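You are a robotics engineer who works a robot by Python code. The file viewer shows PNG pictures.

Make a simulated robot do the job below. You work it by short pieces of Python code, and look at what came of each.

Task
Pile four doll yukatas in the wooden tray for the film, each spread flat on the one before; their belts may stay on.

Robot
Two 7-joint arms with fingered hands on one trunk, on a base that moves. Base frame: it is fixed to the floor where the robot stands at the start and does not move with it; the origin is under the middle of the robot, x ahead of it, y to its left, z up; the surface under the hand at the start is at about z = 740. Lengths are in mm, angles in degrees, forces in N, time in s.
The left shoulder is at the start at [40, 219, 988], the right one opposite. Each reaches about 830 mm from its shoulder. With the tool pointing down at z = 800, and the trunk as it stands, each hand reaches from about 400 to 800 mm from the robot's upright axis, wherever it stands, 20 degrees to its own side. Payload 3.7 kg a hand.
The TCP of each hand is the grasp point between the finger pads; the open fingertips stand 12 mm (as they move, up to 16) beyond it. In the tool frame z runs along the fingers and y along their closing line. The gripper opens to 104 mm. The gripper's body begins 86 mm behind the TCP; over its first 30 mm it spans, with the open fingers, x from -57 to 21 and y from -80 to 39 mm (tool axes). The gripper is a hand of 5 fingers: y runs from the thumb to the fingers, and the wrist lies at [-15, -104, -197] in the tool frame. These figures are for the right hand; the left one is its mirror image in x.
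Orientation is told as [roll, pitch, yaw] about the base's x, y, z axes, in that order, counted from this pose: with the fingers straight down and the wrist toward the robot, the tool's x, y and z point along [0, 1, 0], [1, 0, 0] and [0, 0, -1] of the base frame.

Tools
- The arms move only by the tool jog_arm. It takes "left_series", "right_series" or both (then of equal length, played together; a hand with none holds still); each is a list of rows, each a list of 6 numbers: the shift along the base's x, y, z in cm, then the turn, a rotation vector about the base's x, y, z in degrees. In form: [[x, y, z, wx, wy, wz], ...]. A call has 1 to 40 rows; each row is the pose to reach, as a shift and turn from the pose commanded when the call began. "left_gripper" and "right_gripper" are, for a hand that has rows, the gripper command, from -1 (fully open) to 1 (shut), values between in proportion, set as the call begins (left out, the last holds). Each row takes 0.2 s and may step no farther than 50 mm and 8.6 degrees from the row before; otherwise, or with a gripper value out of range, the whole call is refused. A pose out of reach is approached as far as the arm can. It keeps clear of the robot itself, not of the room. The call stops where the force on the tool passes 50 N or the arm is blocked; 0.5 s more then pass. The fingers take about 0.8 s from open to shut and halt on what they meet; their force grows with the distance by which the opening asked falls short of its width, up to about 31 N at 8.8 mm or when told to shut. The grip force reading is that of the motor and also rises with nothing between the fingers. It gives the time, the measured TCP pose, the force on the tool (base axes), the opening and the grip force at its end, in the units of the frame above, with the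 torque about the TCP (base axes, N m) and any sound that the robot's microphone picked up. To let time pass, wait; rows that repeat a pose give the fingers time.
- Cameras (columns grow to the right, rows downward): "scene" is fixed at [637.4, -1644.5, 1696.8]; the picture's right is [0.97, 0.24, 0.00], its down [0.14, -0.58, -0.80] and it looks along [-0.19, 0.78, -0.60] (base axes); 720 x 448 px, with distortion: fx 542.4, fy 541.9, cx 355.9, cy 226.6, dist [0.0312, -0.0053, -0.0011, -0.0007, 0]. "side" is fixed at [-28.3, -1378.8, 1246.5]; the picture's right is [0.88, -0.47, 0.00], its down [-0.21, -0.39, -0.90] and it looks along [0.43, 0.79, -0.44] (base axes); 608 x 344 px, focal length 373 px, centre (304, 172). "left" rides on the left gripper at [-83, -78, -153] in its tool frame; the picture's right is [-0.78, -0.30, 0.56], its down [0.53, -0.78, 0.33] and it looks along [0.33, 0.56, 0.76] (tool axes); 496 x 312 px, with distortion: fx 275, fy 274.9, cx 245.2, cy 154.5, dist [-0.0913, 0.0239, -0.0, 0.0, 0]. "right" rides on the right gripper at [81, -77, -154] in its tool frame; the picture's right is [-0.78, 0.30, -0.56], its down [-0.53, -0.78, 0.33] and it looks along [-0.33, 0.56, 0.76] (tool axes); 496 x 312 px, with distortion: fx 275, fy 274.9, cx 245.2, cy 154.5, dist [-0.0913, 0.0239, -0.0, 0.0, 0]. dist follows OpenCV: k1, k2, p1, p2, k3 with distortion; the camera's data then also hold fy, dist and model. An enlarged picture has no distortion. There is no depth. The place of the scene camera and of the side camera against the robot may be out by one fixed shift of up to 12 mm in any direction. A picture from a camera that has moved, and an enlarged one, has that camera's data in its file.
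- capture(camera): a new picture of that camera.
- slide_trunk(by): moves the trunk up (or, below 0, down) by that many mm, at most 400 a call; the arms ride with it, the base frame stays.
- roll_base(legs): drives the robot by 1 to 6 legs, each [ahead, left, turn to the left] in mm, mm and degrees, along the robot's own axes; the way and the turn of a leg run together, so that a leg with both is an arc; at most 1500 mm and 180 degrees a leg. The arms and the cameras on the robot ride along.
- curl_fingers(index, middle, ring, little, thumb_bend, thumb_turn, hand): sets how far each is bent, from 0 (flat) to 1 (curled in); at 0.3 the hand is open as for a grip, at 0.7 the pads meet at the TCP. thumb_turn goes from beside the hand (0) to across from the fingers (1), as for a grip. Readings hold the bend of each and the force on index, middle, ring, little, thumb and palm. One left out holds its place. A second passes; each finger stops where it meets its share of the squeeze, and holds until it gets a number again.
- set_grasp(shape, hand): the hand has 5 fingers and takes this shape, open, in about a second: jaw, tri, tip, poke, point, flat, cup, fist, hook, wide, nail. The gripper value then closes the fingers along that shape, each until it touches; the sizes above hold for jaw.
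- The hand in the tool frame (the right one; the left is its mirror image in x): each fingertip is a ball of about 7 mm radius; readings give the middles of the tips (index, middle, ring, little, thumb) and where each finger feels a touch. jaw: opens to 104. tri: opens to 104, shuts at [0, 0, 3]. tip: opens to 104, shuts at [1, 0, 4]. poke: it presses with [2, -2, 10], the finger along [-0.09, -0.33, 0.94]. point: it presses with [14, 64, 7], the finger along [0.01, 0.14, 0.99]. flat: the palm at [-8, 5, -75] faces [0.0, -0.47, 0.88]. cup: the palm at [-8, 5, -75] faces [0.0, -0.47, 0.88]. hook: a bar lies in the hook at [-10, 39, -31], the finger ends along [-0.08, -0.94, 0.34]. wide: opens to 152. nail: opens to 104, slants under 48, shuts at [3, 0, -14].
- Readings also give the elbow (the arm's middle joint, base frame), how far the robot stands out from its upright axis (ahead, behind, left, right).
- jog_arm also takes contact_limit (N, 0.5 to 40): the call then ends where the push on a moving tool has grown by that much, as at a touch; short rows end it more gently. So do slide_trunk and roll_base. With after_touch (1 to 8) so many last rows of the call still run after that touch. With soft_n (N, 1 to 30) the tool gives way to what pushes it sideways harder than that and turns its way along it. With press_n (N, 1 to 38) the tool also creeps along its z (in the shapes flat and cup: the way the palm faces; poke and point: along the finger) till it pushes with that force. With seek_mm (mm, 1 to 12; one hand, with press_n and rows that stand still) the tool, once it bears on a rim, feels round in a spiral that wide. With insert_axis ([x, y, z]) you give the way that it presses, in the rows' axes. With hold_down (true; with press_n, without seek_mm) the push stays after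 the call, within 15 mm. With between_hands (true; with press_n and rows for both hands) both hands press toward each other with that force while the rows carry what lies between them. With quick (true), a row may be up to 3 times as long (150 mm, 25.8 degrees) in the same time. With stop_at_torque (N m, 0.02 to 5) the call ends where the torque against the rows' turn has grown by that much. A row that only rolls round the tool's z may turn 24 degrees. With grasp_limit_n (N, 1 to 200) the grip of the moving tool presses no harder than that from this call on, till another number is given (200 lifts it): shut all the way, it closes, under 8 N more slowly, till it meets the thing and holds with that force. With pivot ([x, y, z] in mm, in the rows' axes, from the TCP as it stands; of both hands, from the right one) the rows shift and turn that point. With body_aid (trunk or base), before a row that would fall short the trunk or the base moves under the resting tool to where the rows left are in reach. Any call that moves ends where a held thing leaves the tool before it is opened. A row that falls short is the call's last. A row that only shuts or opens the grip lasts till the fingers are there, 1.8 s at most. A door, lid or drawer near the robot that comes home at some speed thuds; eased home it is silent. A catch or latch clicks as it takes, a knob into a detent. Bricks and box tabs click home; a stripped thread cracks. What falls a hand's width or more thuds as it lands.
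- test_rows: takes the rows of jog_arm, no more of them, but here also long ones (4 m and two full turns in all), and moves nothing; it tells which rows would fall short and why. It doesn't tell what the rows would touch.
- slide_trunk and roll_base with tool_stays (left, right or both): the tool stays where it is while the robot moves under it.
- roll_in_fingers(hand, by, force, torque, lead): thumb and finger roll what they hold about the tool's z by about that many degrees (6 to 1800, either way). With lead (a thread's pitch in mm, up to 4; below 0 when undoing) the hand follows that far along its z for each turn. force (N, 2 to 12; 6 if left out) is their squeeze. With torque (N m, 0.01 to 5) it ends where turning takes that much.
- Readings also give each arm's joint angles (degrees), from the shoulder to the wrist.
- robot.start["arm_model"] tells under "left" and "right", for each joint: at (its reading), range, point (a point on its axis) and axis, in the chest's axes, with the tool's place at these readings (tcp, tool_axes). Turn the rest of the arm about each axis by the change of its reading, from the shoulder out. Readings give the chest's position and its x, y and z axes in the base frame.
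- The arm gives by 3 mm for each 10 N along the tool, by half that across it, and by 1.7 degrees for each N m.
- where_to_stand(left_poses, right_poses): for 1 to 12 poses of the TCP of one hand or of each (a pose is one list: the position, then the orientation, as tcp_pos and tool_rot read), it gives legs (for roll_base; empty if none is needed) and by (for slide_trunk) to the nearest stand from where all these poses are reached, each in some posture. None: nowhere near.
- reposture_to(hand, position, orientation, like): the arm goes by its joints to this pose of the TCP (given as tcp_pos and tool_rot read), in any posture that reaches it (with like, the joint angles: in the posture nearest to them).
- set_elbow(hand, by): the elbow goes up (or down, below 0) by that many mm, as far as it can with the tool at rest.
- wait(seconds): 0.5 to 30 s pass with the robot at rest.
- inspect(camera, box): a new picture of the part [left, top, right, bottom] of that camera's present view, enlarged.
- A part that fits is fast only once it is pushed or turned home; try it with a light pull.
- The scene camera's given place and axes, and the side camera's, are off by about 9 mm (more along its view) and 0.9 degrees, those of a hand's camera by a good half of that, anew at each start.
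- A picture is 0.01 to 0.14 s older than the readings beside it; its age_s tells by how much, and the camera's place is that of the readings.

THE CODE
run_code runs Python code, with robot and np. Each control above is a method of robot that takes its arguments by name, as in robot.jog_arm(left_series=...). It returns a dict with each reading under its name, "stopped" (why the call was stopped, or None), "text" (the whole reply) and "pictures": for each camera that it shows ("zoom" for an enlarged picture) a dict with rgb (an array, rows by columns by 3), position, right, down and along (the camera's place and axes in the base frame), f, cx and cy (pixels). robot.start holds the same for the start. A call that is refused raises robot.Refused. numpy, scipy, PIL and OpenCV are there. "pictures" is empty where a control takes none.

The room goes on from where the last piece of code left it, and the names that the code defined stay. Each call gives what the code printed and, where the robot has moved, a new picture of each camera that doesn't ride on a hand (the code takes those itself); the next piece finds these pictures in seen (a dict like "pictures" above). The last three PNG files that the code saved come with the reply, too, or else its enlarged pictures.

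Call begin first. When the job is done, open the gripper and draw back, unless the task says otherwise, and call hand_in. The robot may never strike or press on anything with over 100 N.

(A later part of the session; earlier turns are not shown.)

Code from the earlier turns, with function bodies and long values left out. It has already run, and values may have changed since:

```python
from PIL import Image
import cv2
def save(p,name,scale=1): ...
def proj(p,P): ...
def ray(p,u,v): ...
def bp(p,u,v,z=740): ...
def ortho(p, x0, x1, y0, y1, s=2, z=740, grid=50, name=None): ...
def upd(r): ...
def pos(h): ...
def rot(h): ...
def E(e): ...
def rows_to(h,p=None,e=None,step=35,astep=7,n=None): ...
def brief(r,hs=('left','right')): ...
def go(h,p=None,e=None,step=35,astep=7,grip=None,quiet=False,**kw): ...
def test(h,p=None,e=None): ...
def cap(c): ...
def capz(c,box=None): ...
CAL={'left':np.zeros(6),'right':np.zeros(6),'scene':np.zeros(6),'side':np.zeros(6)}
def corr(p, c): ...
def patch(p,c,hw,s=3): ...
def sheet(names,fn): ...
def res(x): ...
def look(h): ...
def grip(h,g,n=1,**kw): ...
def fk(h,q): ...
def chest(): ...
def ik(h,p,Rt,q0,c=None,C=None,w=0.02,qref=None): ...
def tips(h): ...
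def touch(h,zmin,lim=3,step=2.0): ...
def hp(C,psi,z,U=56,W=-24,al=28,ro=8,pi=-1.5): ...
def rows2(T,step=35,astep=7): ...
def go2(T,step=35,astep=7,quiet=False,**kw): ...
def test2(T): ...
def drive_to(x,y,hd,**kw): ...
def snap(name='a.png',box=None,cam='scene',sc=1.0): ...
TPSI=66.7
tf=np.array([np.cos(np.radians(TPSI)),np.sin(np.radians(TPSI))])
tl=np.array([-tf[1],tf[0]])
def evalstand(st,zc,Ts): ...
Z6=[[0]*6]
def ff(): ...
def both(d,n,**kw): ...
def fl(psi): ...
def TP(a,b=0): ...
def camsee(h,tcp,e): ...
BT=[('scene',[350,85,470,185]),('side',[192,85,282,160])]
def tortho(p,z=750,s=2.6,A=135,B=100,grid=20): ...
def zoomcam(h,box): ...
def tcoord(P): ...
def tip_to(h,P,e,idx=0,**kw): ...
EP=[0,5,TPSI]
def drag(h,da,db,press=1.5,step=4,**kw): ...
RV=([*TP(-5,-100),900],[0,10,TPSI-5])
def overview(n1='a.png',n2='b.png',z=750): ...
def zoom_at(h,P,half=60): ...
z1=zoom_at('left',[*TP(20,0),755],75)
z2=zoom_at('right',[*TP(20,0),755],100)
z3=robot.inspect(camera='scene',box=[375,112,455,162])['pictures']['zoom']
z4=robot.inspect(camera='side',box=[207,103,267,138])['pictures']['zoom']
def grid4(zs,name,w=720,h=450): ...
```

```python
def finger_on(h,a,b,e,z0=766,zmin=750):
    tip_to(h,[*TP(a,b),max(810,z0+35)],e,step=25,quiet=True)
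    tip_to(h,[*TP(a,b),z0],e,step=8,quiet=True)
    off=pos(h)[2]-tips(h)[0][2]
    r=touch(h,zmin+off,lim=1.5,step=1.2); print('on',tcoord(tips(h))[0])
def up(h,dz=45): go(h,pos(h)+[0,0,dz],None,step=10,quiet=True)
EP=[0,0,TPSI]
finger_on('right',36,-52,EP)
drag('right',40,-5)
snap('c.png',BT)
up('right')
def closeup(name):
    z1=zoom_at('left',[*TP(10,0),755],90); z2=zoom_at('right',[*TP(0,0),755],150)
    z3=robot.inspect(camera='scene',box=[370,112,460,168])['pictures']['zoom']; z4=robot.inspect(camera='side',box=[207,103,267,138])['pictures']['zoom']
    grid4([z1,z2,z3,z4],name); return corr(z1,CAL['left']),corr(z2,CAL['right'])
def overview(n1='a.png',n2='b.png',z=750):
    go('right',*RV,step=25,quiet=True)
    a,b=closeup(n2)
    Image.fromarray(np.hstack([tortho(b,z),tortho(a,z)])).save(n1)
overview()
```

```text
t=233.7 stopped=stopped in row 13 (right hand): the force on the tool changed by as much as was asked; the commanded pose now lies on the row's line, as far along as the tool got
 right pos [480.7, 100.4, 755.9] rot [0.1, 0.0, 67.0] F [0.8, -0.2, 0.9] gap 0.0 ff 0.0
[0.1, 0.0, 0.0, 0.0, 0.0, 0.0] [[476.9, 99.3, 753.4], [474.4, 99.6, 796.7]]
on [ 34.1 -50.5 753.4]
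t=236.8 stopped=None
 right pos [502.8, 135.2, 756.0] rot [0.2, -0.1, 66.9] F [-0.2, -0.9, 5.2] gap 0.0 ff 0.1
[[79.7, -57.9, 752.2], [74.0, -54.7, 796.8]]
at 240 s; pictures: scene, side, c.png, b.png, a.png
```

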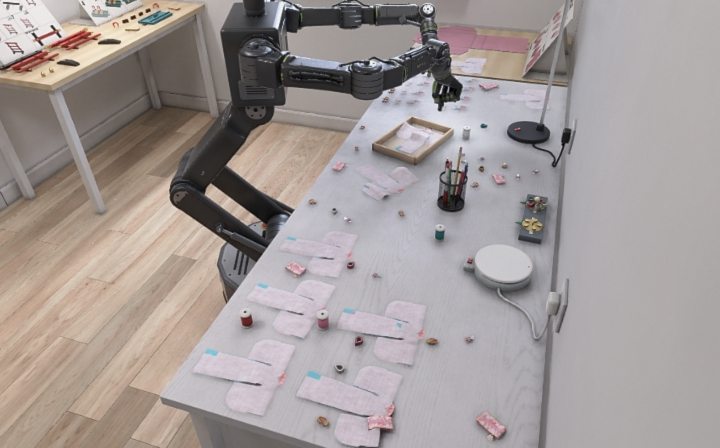

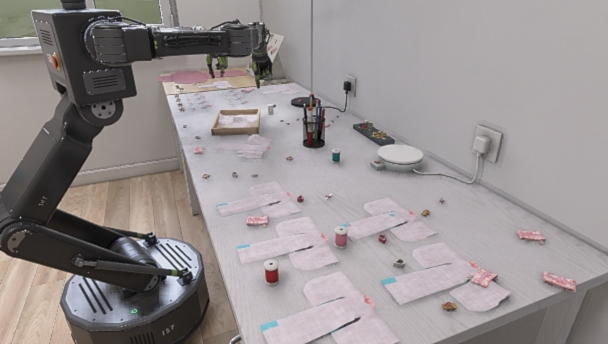

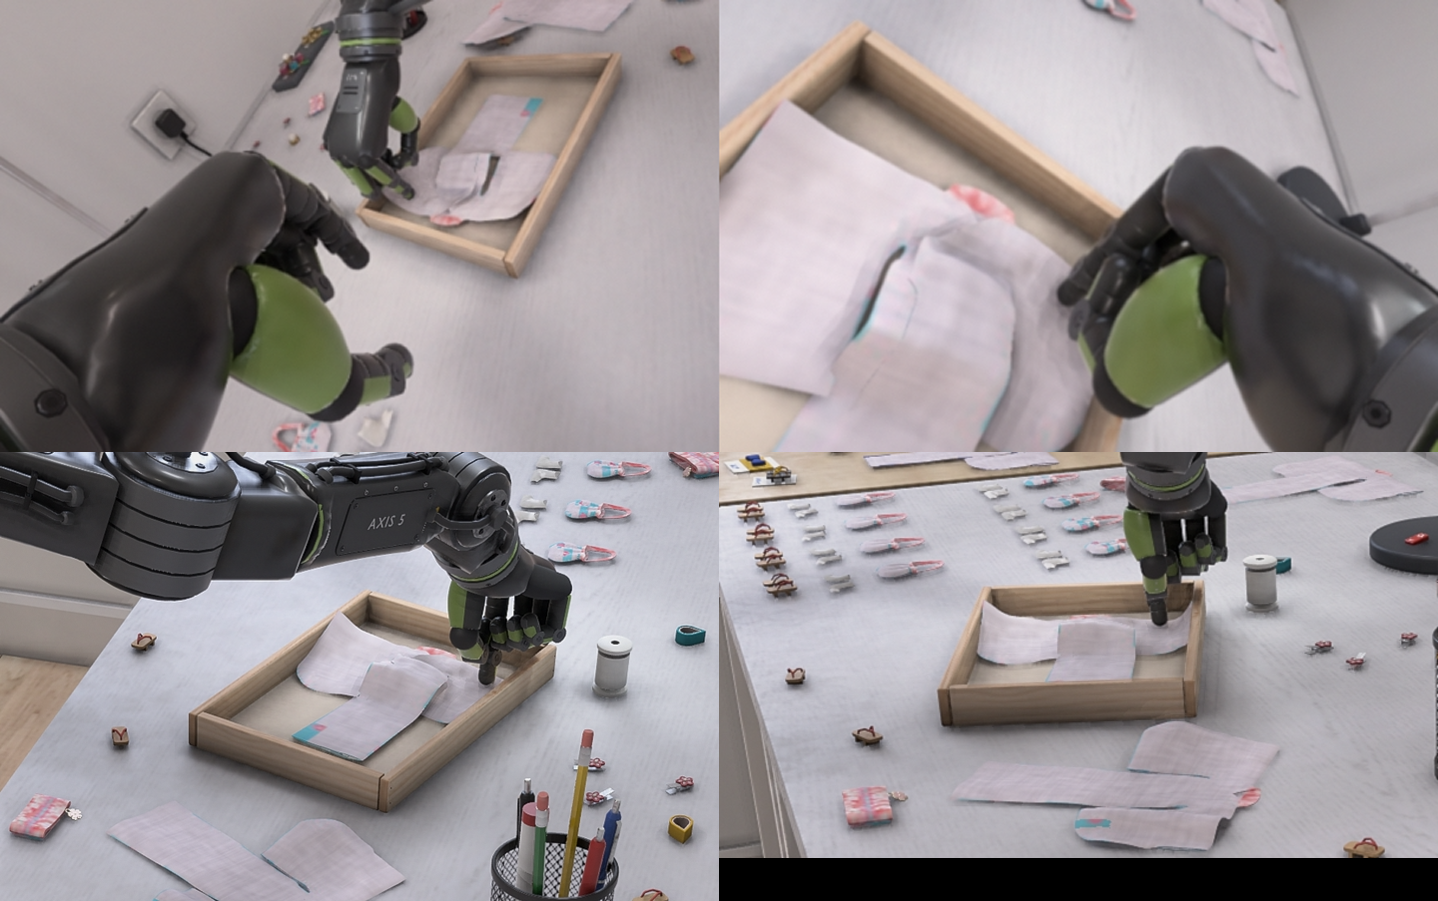

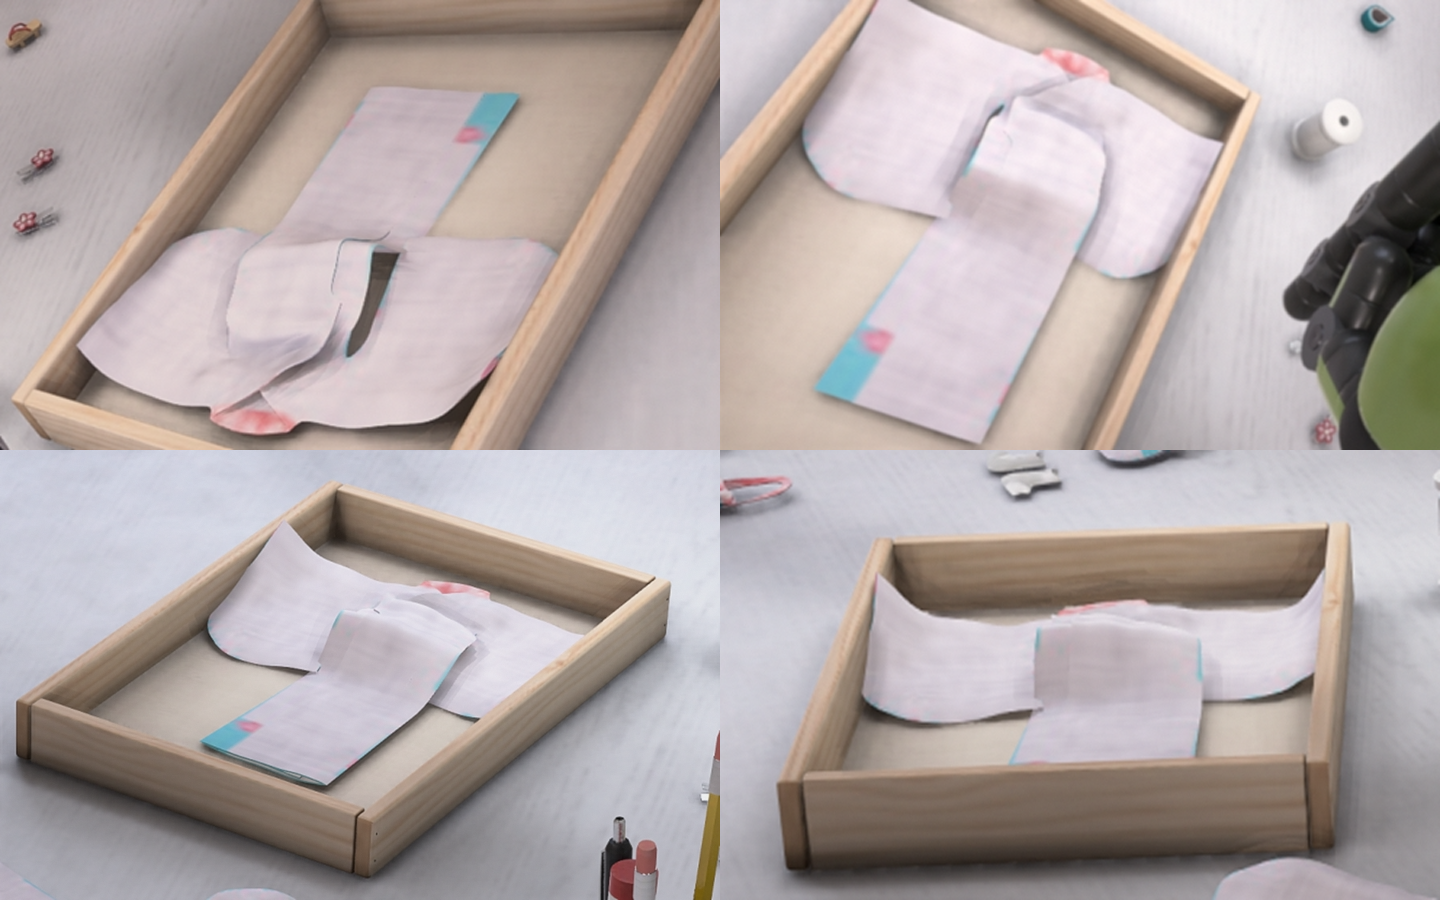

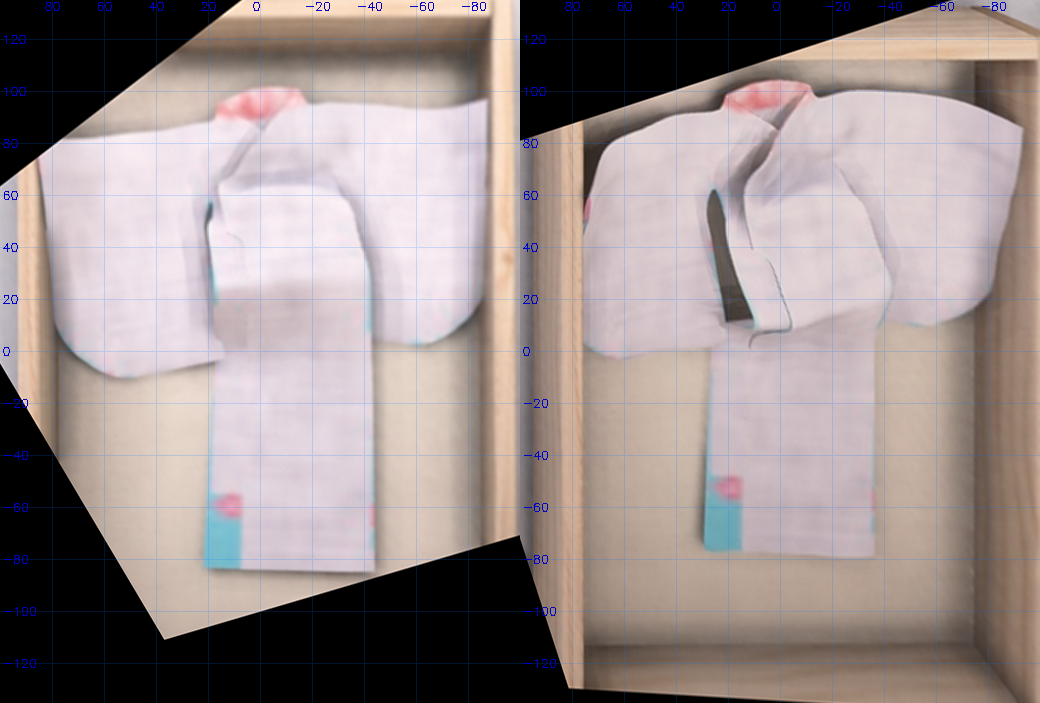

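```python
tip_to('right',[*TP(25,-8),815],EP,step=25,quiet=True)
tip_to('right',[*TP(25,-8),780],EP,step=8,quiet=True)
r=touch('right',754,lim=3,step=1.5); print(tcoord(tips('right'))[0])
snap('c.png',BT)
r=upd(robot.jog_arm(right_series=Z6*6,press_n=4)); brief(r,('right',)); print(tcoord(tips('right'))[0])
up('right')
overview()
```

```text
t=247.1 stopped=None
 right pos [432.7, 105.9, 755.7] rot [0.2, -0.2, 66.7] F [1.3, -1.0, 1.8] gap 0.0 ff 0.1
[0.0, 0.1, 0.1, 0.0, 0.0, 0.0] [[430.7, 107.9, 752.9], [426.4, 105.0, 796.5]]
[ 23.7  -4.7 752.9]
t=248.5 stopped=None
 right pos [432.8, 105.7, 755.4] rot [0.2, -0.4, 66.6] F [0.8, 1.0, 4.0] gap 0.0 ff 0.1
[ 22.8  -5.8 752.2]
at 252 s; pictures: scene, side, c.png, b.png, a.png
```

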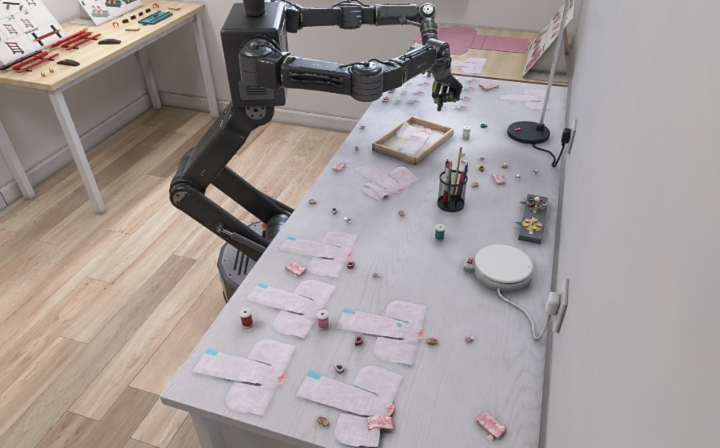

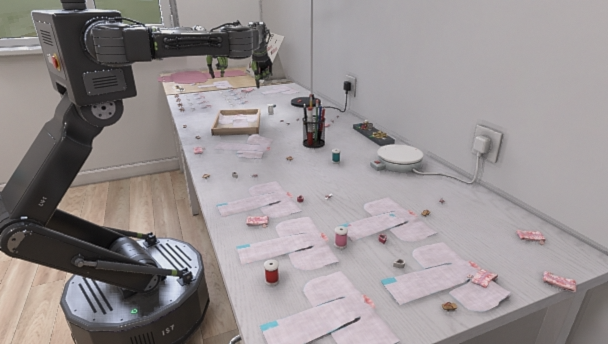

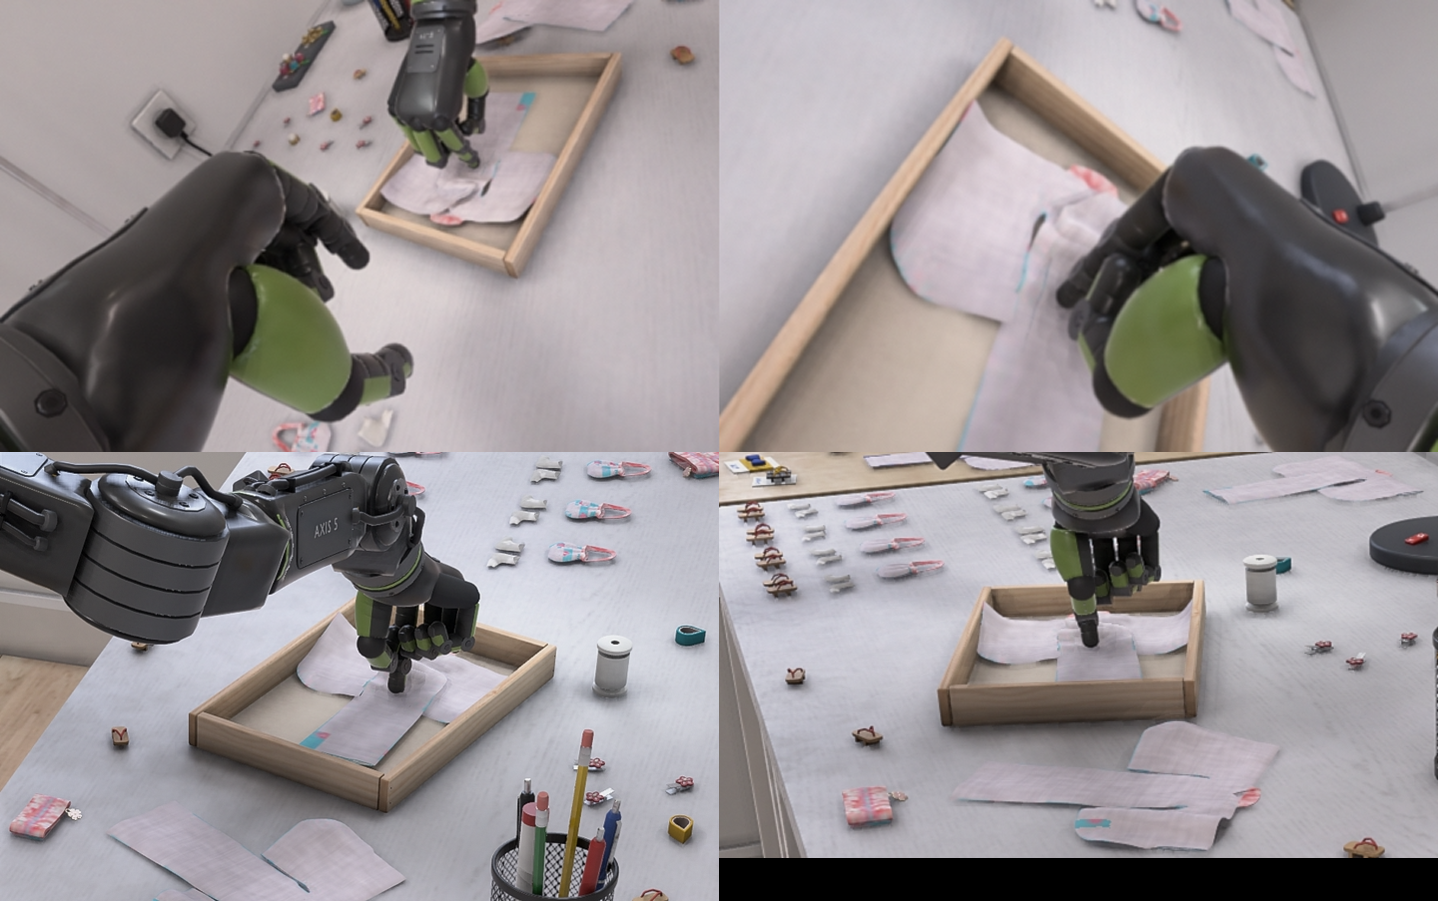

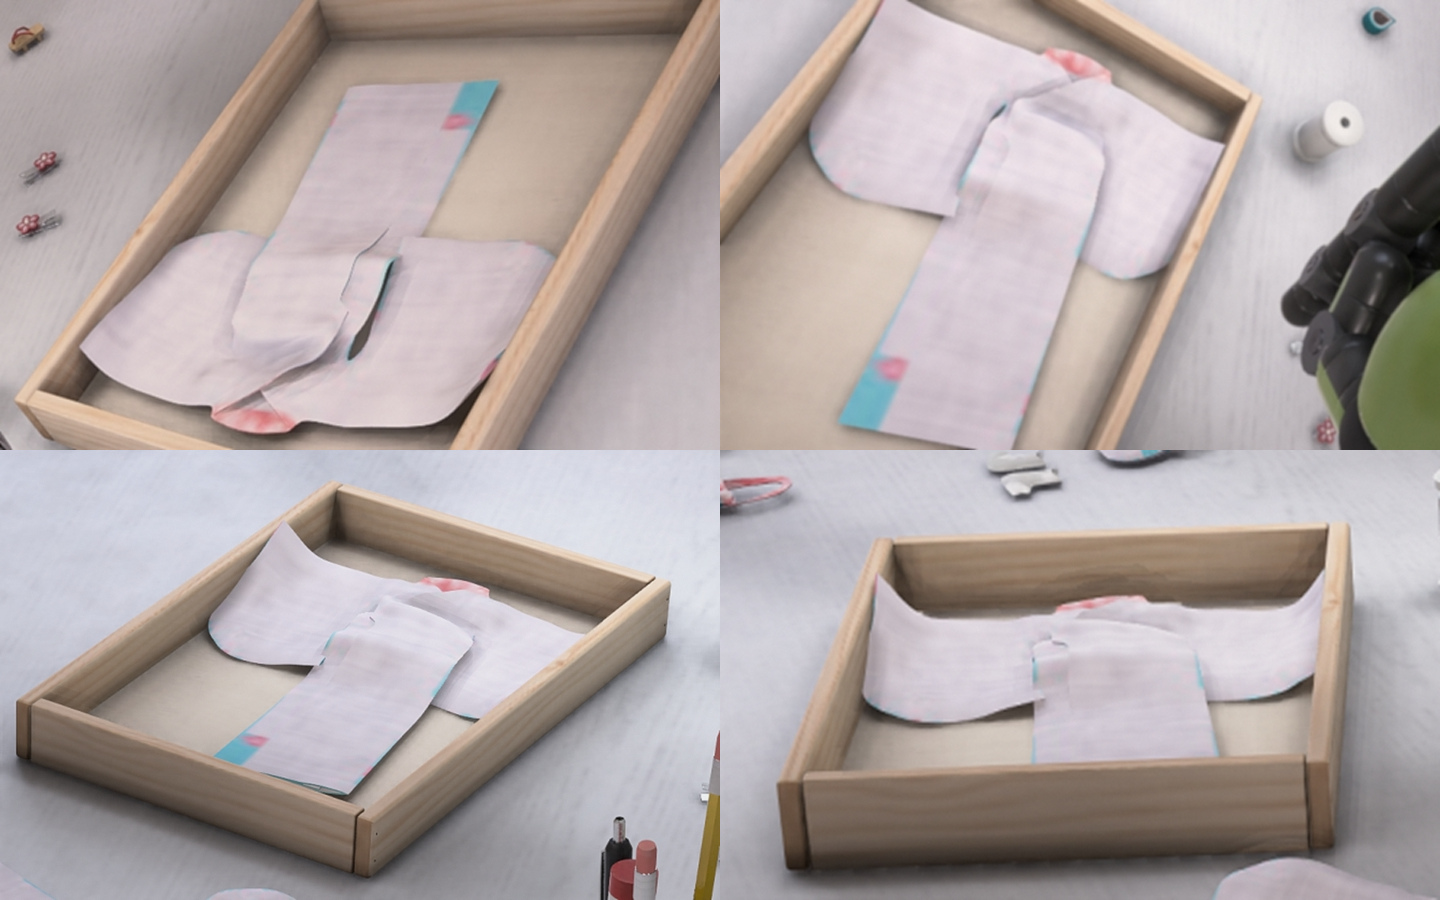

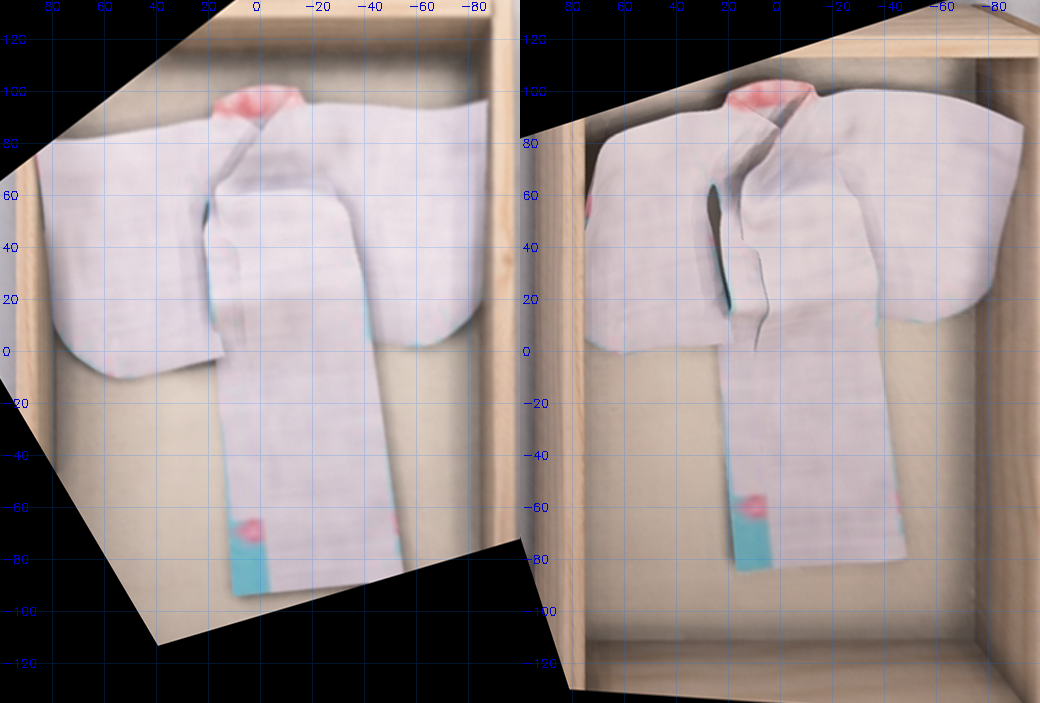

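```python
def press_at(h,a,b,e,z0=775,zmin=752,n=3,hi=800):
    if tips(h)[0][2]<hi-8: up(h,hi-tips(h)[0][2])
    tip_to(h,[*TP(a,b),hi],e,step=25,quiet=True)
    tip_to(h,[*TP(a,b),z0],e,step=8,quiet=True)
    off=pos(h)[2]-tips(h)[0][2]
    r=touch(h,zmin+off,lim=n,step=1.8); print('pressed',tcoord(tips(h))[0])
press_at('right',56,-2,EP,zmin=751)
up('right',35)
finger_on('right',-65,-17,EP)
drag('right',-5,14)
up('right',35)
RV=([*TP(0,-105),915],[0,10,TPSI-5])
def closeup(name):
    z1=zoom_at('left',[*TP(10,0),755],100); z2=zoom_at('right',[*TP(0,0),755],185)
    z3=robot.inspect(camera='scene',box=[370,112,460,168])['pictures']['zoom']; z4=robot.inspect(camera='side',box=[207,103,267,138])['pictures']['zoom']
    grid4([z1,z2,z3,z4],name); return corr(z1,CAL['left']),corr(z2,CAL['right'])
overview()
```

```text
t=257.7 stopped=None
 right pos [441.0, 137.4, 755.0] rot [-0.1, -0.1, 67.0] F [0.7, 0.9, 0.9] gap 0.0 ff 0.1
[0.0, 0.0, 0.0, 0.0, 0.1, 0.0] [[439.0, 136.7, 752.1], [434.5, 136.6, 795.8]]
pressed [ 53.5  -0.9 752.1]
t=265.1 stopped=stopped in row 12 (right hand): the force on the tool changed by as much as was asked; the commanded pose now lies on the row's line, as far along as the tool got
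 right pos [409.3, 19.5, 755.1] rot [0.0, -0.1, 66.4] F [0.4, -0.1, 0.2] gap 0.0 ff 0.1
[0.0, 0.0, 0.0, 0.1, 0.0, 0.0] [[407.6, 21.3, 752.7], [402.9, 18.7, 795.9]]
on [-64.9 -17.7 752.7]
t=266.8 stopped=None
 right pos [394.2, 20.4, 755.0] rot [0.0, -0.2, 66.4] F [-0.4, -0.5, 1.8] gap 0.0 ff 0.0
[[-70.3, -3.4, 751.5], [-74.4, -0.2, 795.8]]
at 270 s; pictures: scene, side, b.png, a.png
```

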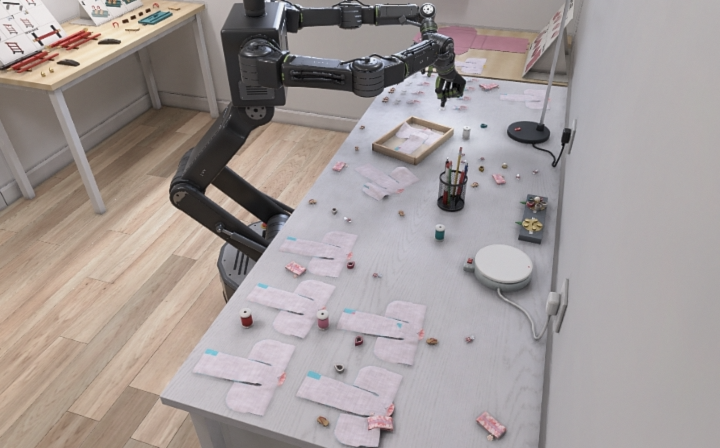

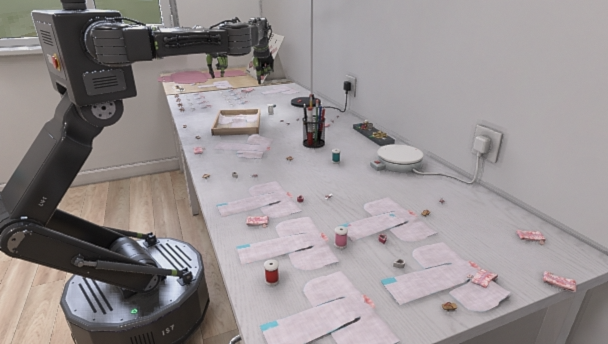

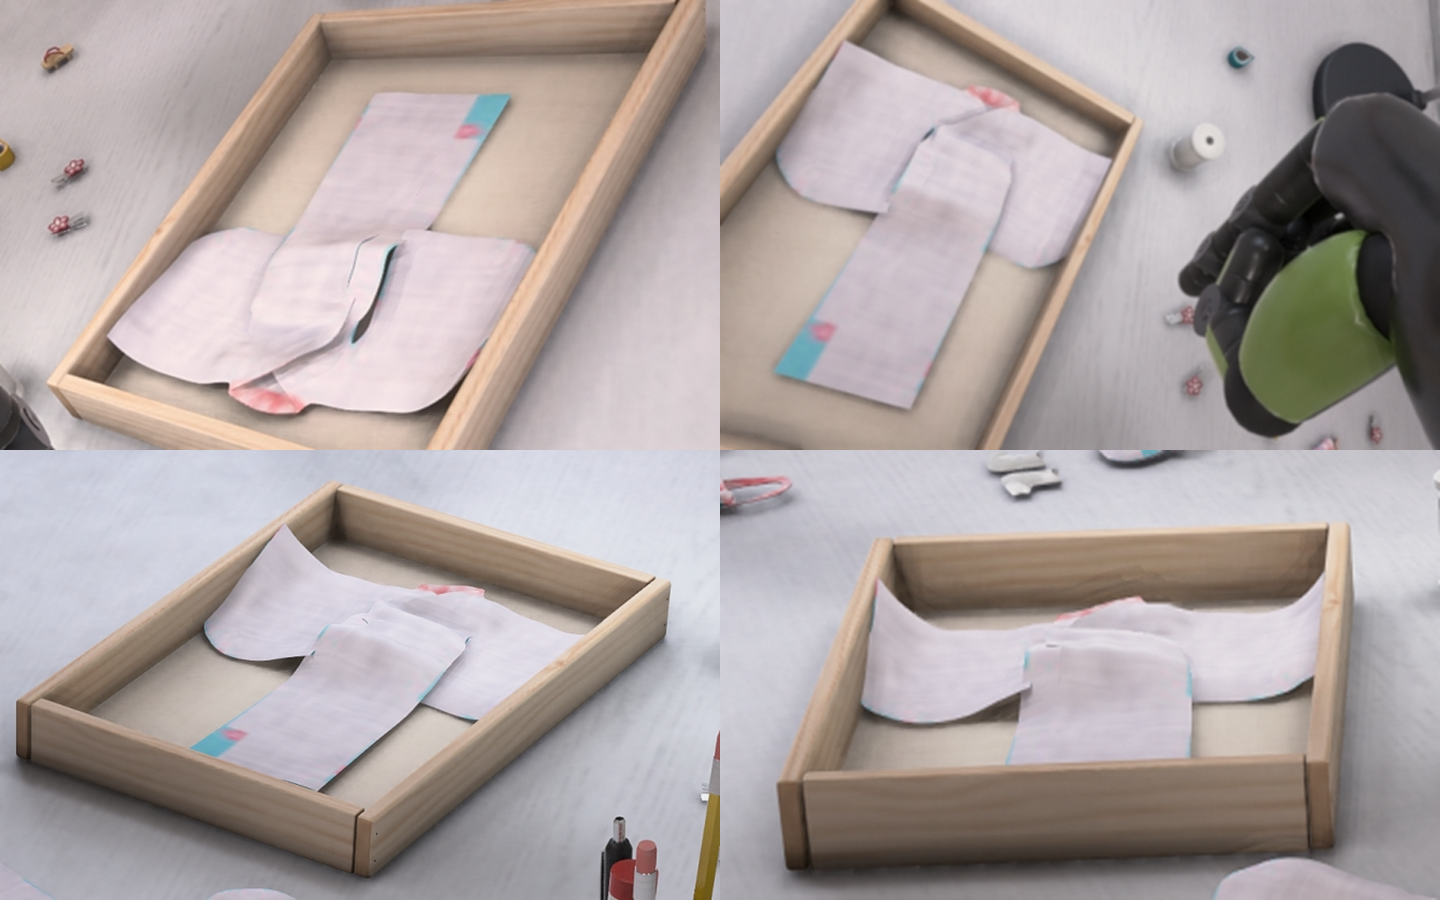

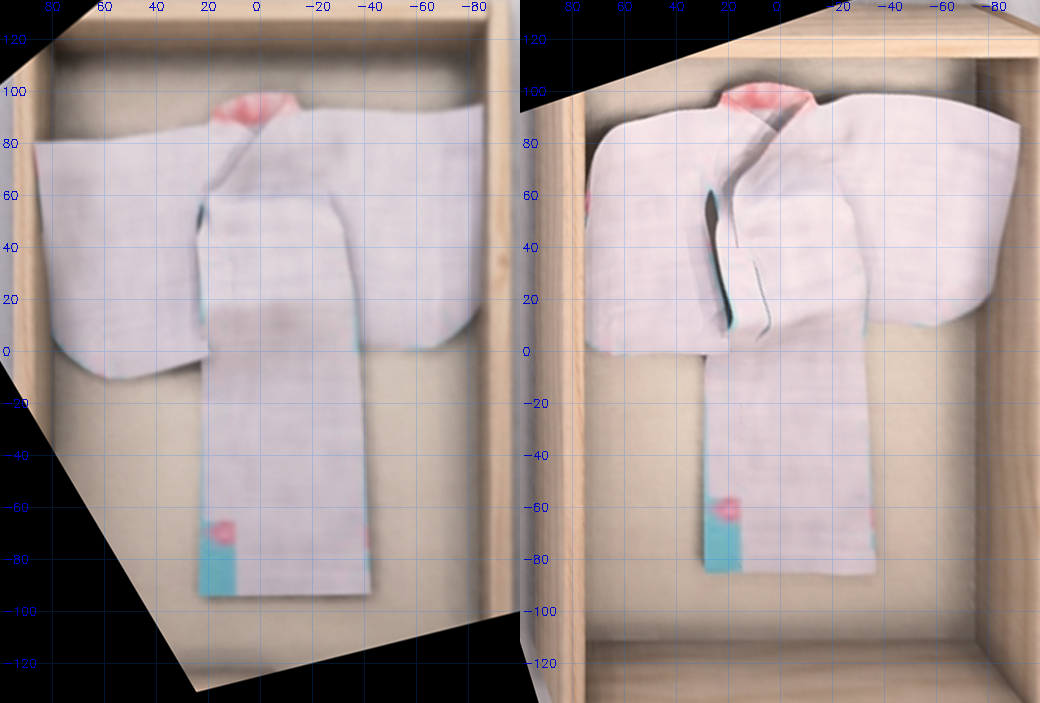

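```python
finger_on('right',20,50,EP)
drag('right',10,7)
up('right',35)
overview(z=747)
```

```text
t=277.1 stopped=stopped in row 14 (right hand): the force on the tool changed by as much as was asked; the commanded pose now lies on the row's line, as far along as the tool got
 right pos [380.3, 123.0, 755.2] rot [-0.1, -0.1, 66.3] F [-0.6, 0.3, -0.9] gap 0.0 ff 0.1
[0.1, 0.0, 0.0, 0.1, 0.0, 0.0] [[377.1, 122.4, 753.3], [373.8, 122.3, 796.0]]
on [ 15.9  50.3 753.3]
t=278.8 stopped=None
 right pos [378.3, 134.4, 754.8] rot [0.0, -0.4, 66.4] F [-0.4, -0.2, 3.3] gap 0.0 ff 0.1
[[26.8, 55.6, 751.5], [23.9, 59.5, 795.6]]
at 282 s; pictures: scene, side, b.png, a.png
```

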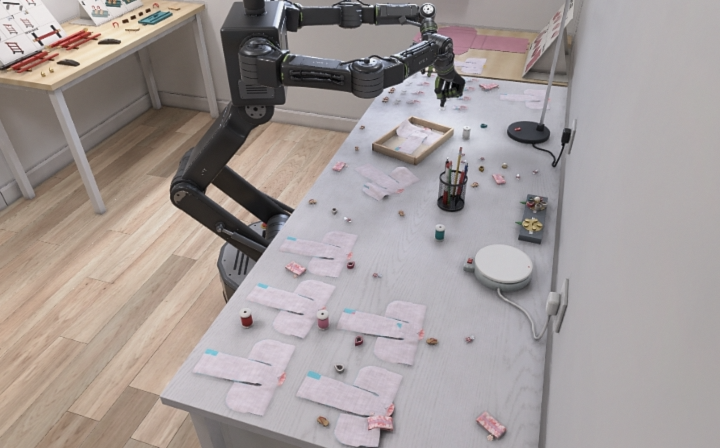

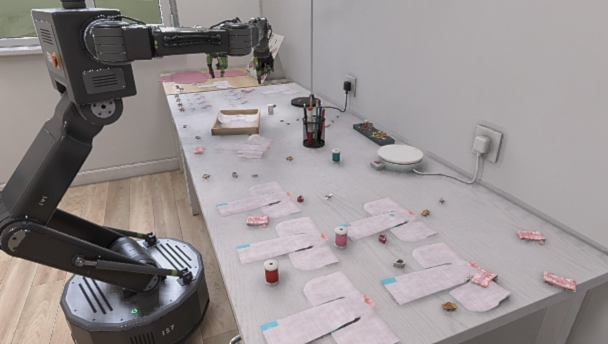

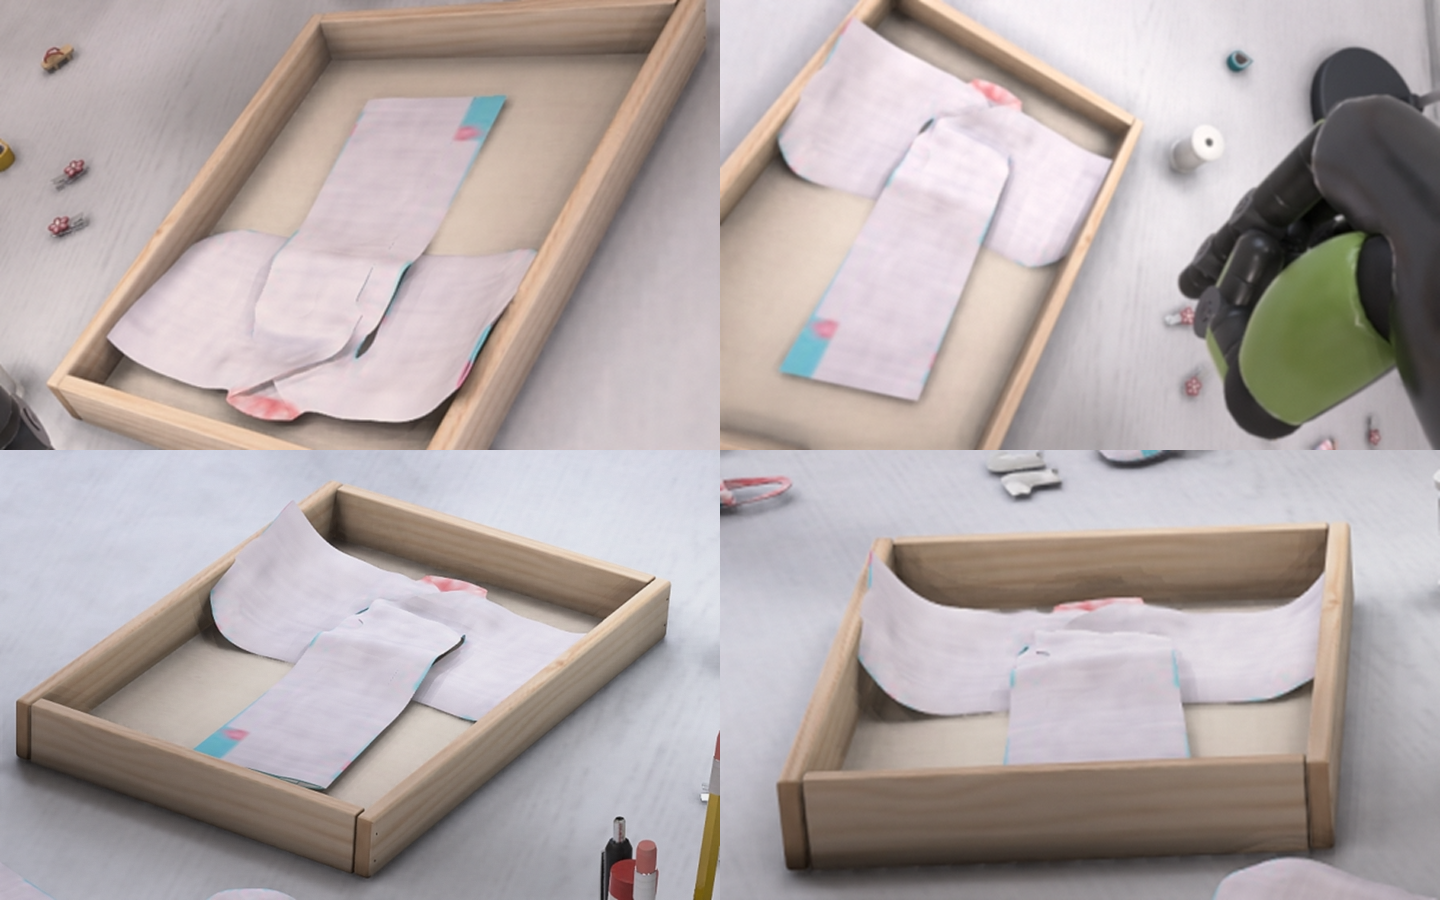

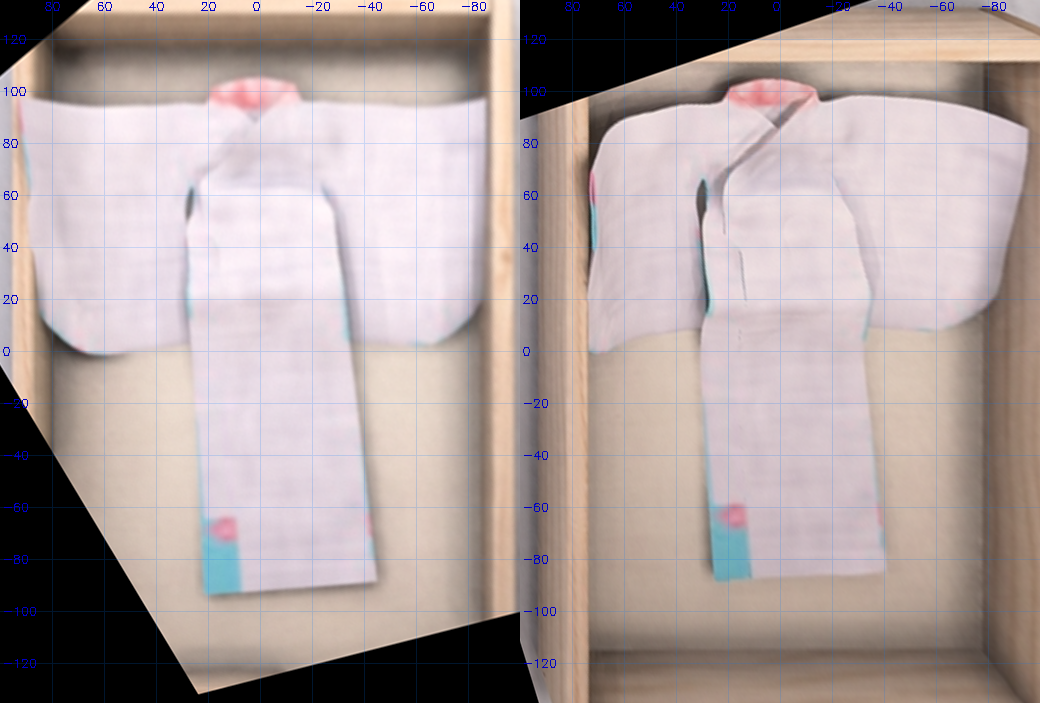

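```python
press_at('right',56,-17,EP,z0=770,zmin=750.5)
drag('right',0,-3,press=2.5)
press_at('right',20,-12,EP,z0=770,zmin=750.5,hi=785)
press_at('right',50,15,EP,z0=770,zmin=750.5,hi=785)
up('right',35)
overview(z=747)
```

```text
t=288.2 stopped=None
 right pos [456.4, 133.2, 755.4] rot [0.1, -0.3, 66.4] F [0.4, -0.3, -0.5] gap 0.0 ff 0.0
[0.0, 0.0, 0.0, 0.1, 0.0, 0.1] [[454.6, 133.4, 752.1], [450.0, 132.3, 796.2]]
pressed [ 56.6 -16.6 752.1]
t=289.6 stopped=None
 right pos [457.7, 131.4, 755.1] rot [0.4, -0.2, 66.4] F [-0.6, -0.8, 4.4] gap 0.0 ff 0.1
[[55.5, -18.5, 751.8], [52.6, -14.9, 795.9]]
t=295.7 stopped=stopped in row 12 (right hand): the force on the tool changed by as much as was asked; the commanded pose now lies on the row's line, as far along as the tool got
 right pos [437.3, 100.8, 756.5] rot [-0.3, 0.1, 66.9] F [-0.4, -2.0, 1.8] gap 0.0 ff 0.0
[0.1, 0.1, 0.0, 0.1, 0.1, 0.0] [[434.9, 101.7, 753.5], [430.7, 100.2, 797.3]]
pressed [ 19.7 -11.  753.5]
t=301.2 stopped=None
 right pos [424.5, 138.3, 756.1] rot [-0.1, 0.0, 67.2] F [0.1, 0.4, 3.1] gap 0.0 ff 0.0
[0.0, 0.0, 0.0, 0.1, 0.0, 0.1] [[422.9, 139.5, 752.2], [418.0, 137.5, 796.9]]
pressed [ 49.6  15.  752.2]
at 304 s; pictures: scene, side, b.png, a.png
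```

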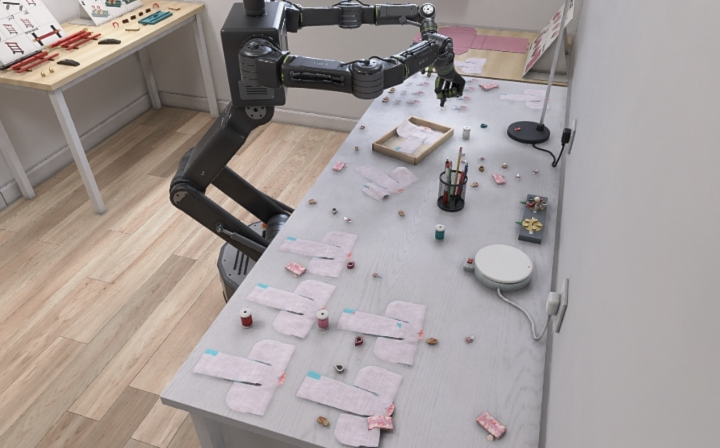

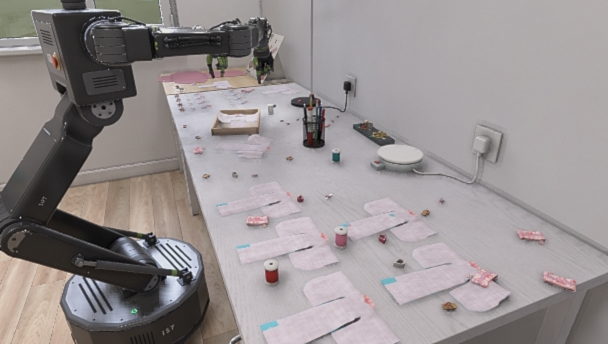

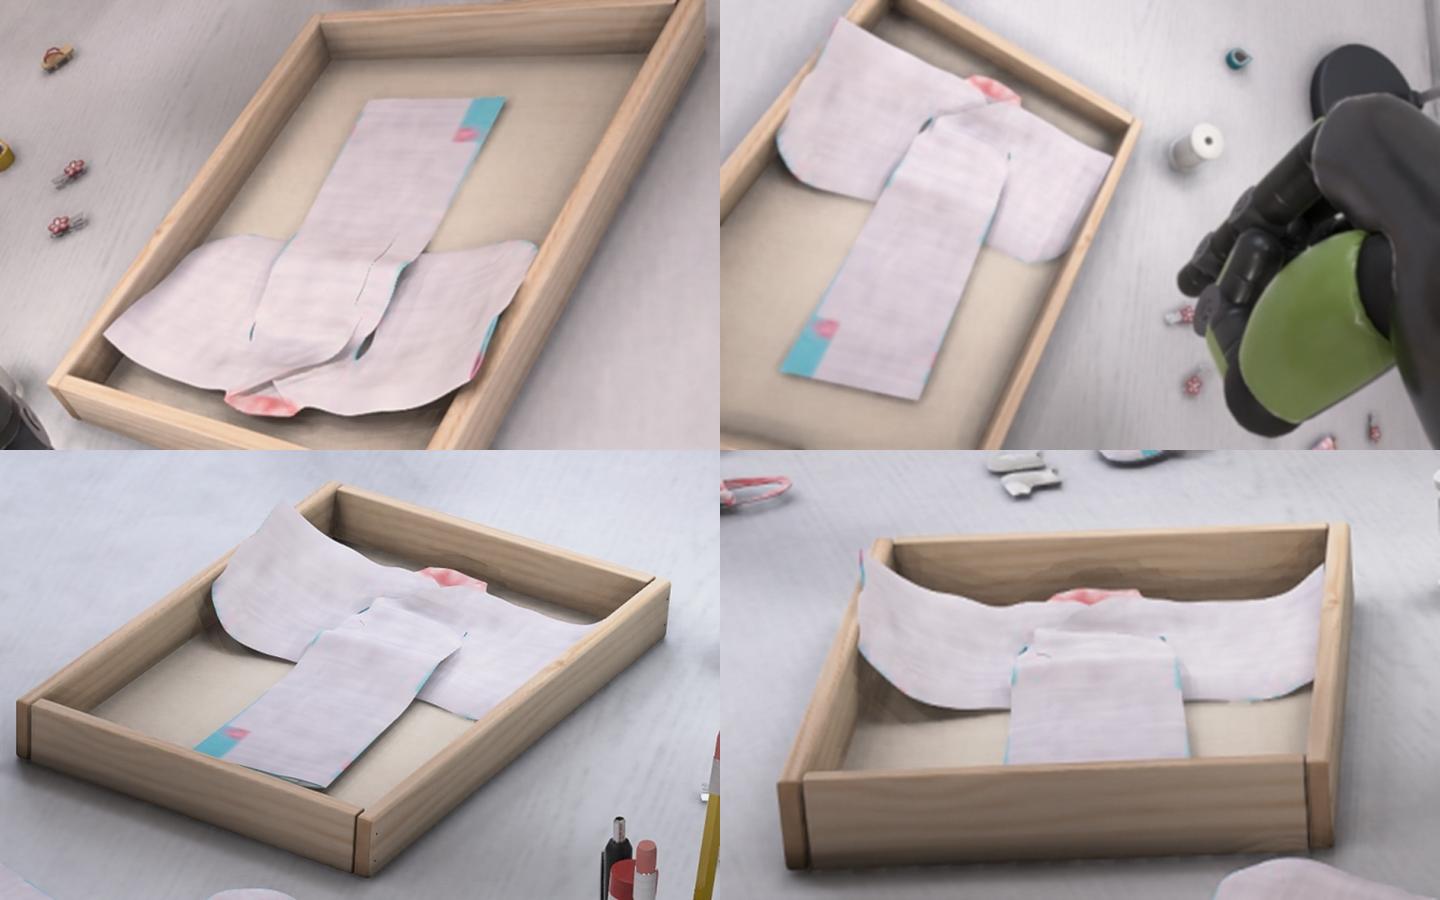

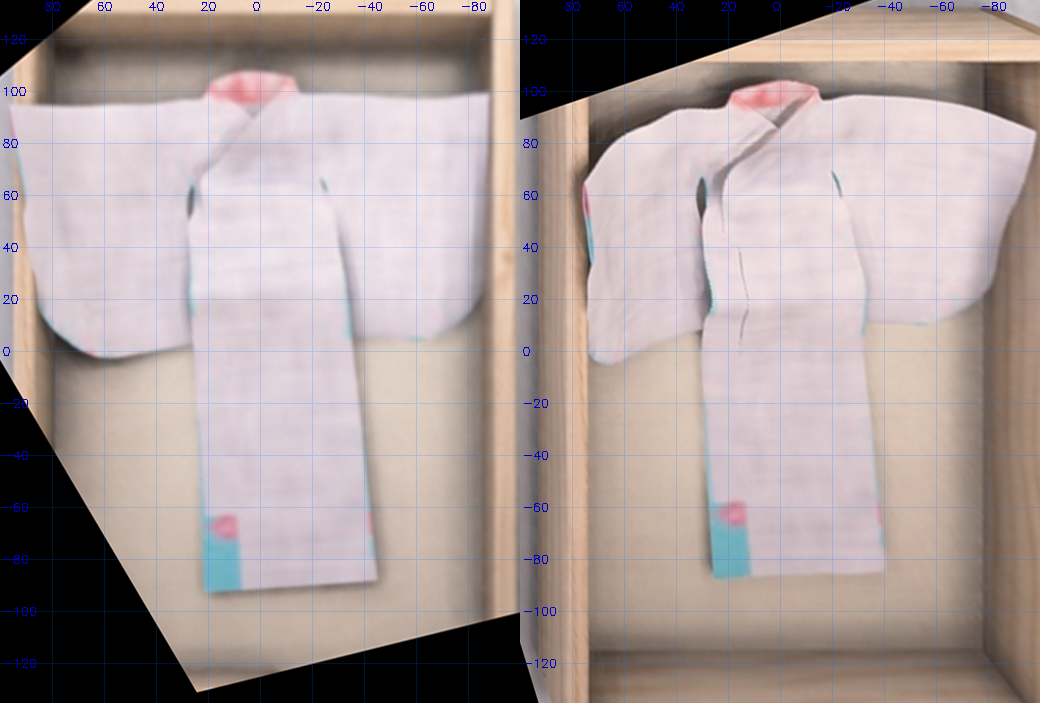

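```python
press_at('right',80,48,EP,z0=778,zmin=750.5,n=2)
drag('right',-2,-2,press=2)
press_at('right',82,0,EP,z0=770,zmin=750.5,hi=785,n=2)
up('right',35)
overview(z=747)
```

```text
t=311.5 stopped=None
 right pos [407.9, 177.9, 754.7] rot [0.1, -0.1, 67.0] F [0.2, 0.1, 0.9] gap 0.0 ff 0.0
[0.1, 0.0, 0.0, 0.0, 0.1, 0.0] [[406.6, 177.1, 751.3], [400.7, 177.1, 796.5]]
pressed [ 77.7  44.8 751.3]
t=312.5 stopped=None
 right pos [409.3, 175.4, 755.6] rot [0.1, -0.1, 67.0] F [-0.7, 0.8, 2.7] gap 0.0 ff 0.0
[[75.9, 42.5, 752.2], [73.6, 48.0, 797.4]]
t=318.3 stopped=stopped in row 11 (right hand): the force on the tool changed by as much as was asked; the commanded pose now lies on the row's line, as far along as the tool got
 right pos [451.7, 162.3, 755.5] rot [-0.5, 0.0, 66.6] F [0.3, 0.1, -0.1] gap 0.0 ff 0.0
[0.0, 0.0, 0.0, 0.1, 0.1, 0.0] [[450.1, 161.3, 752.5], [444.1, 161.8, 797.2]]
pressed [ 80.5  -1.4 752.5]
at 322 s; pictures: scene, side, b.png, a.png
```

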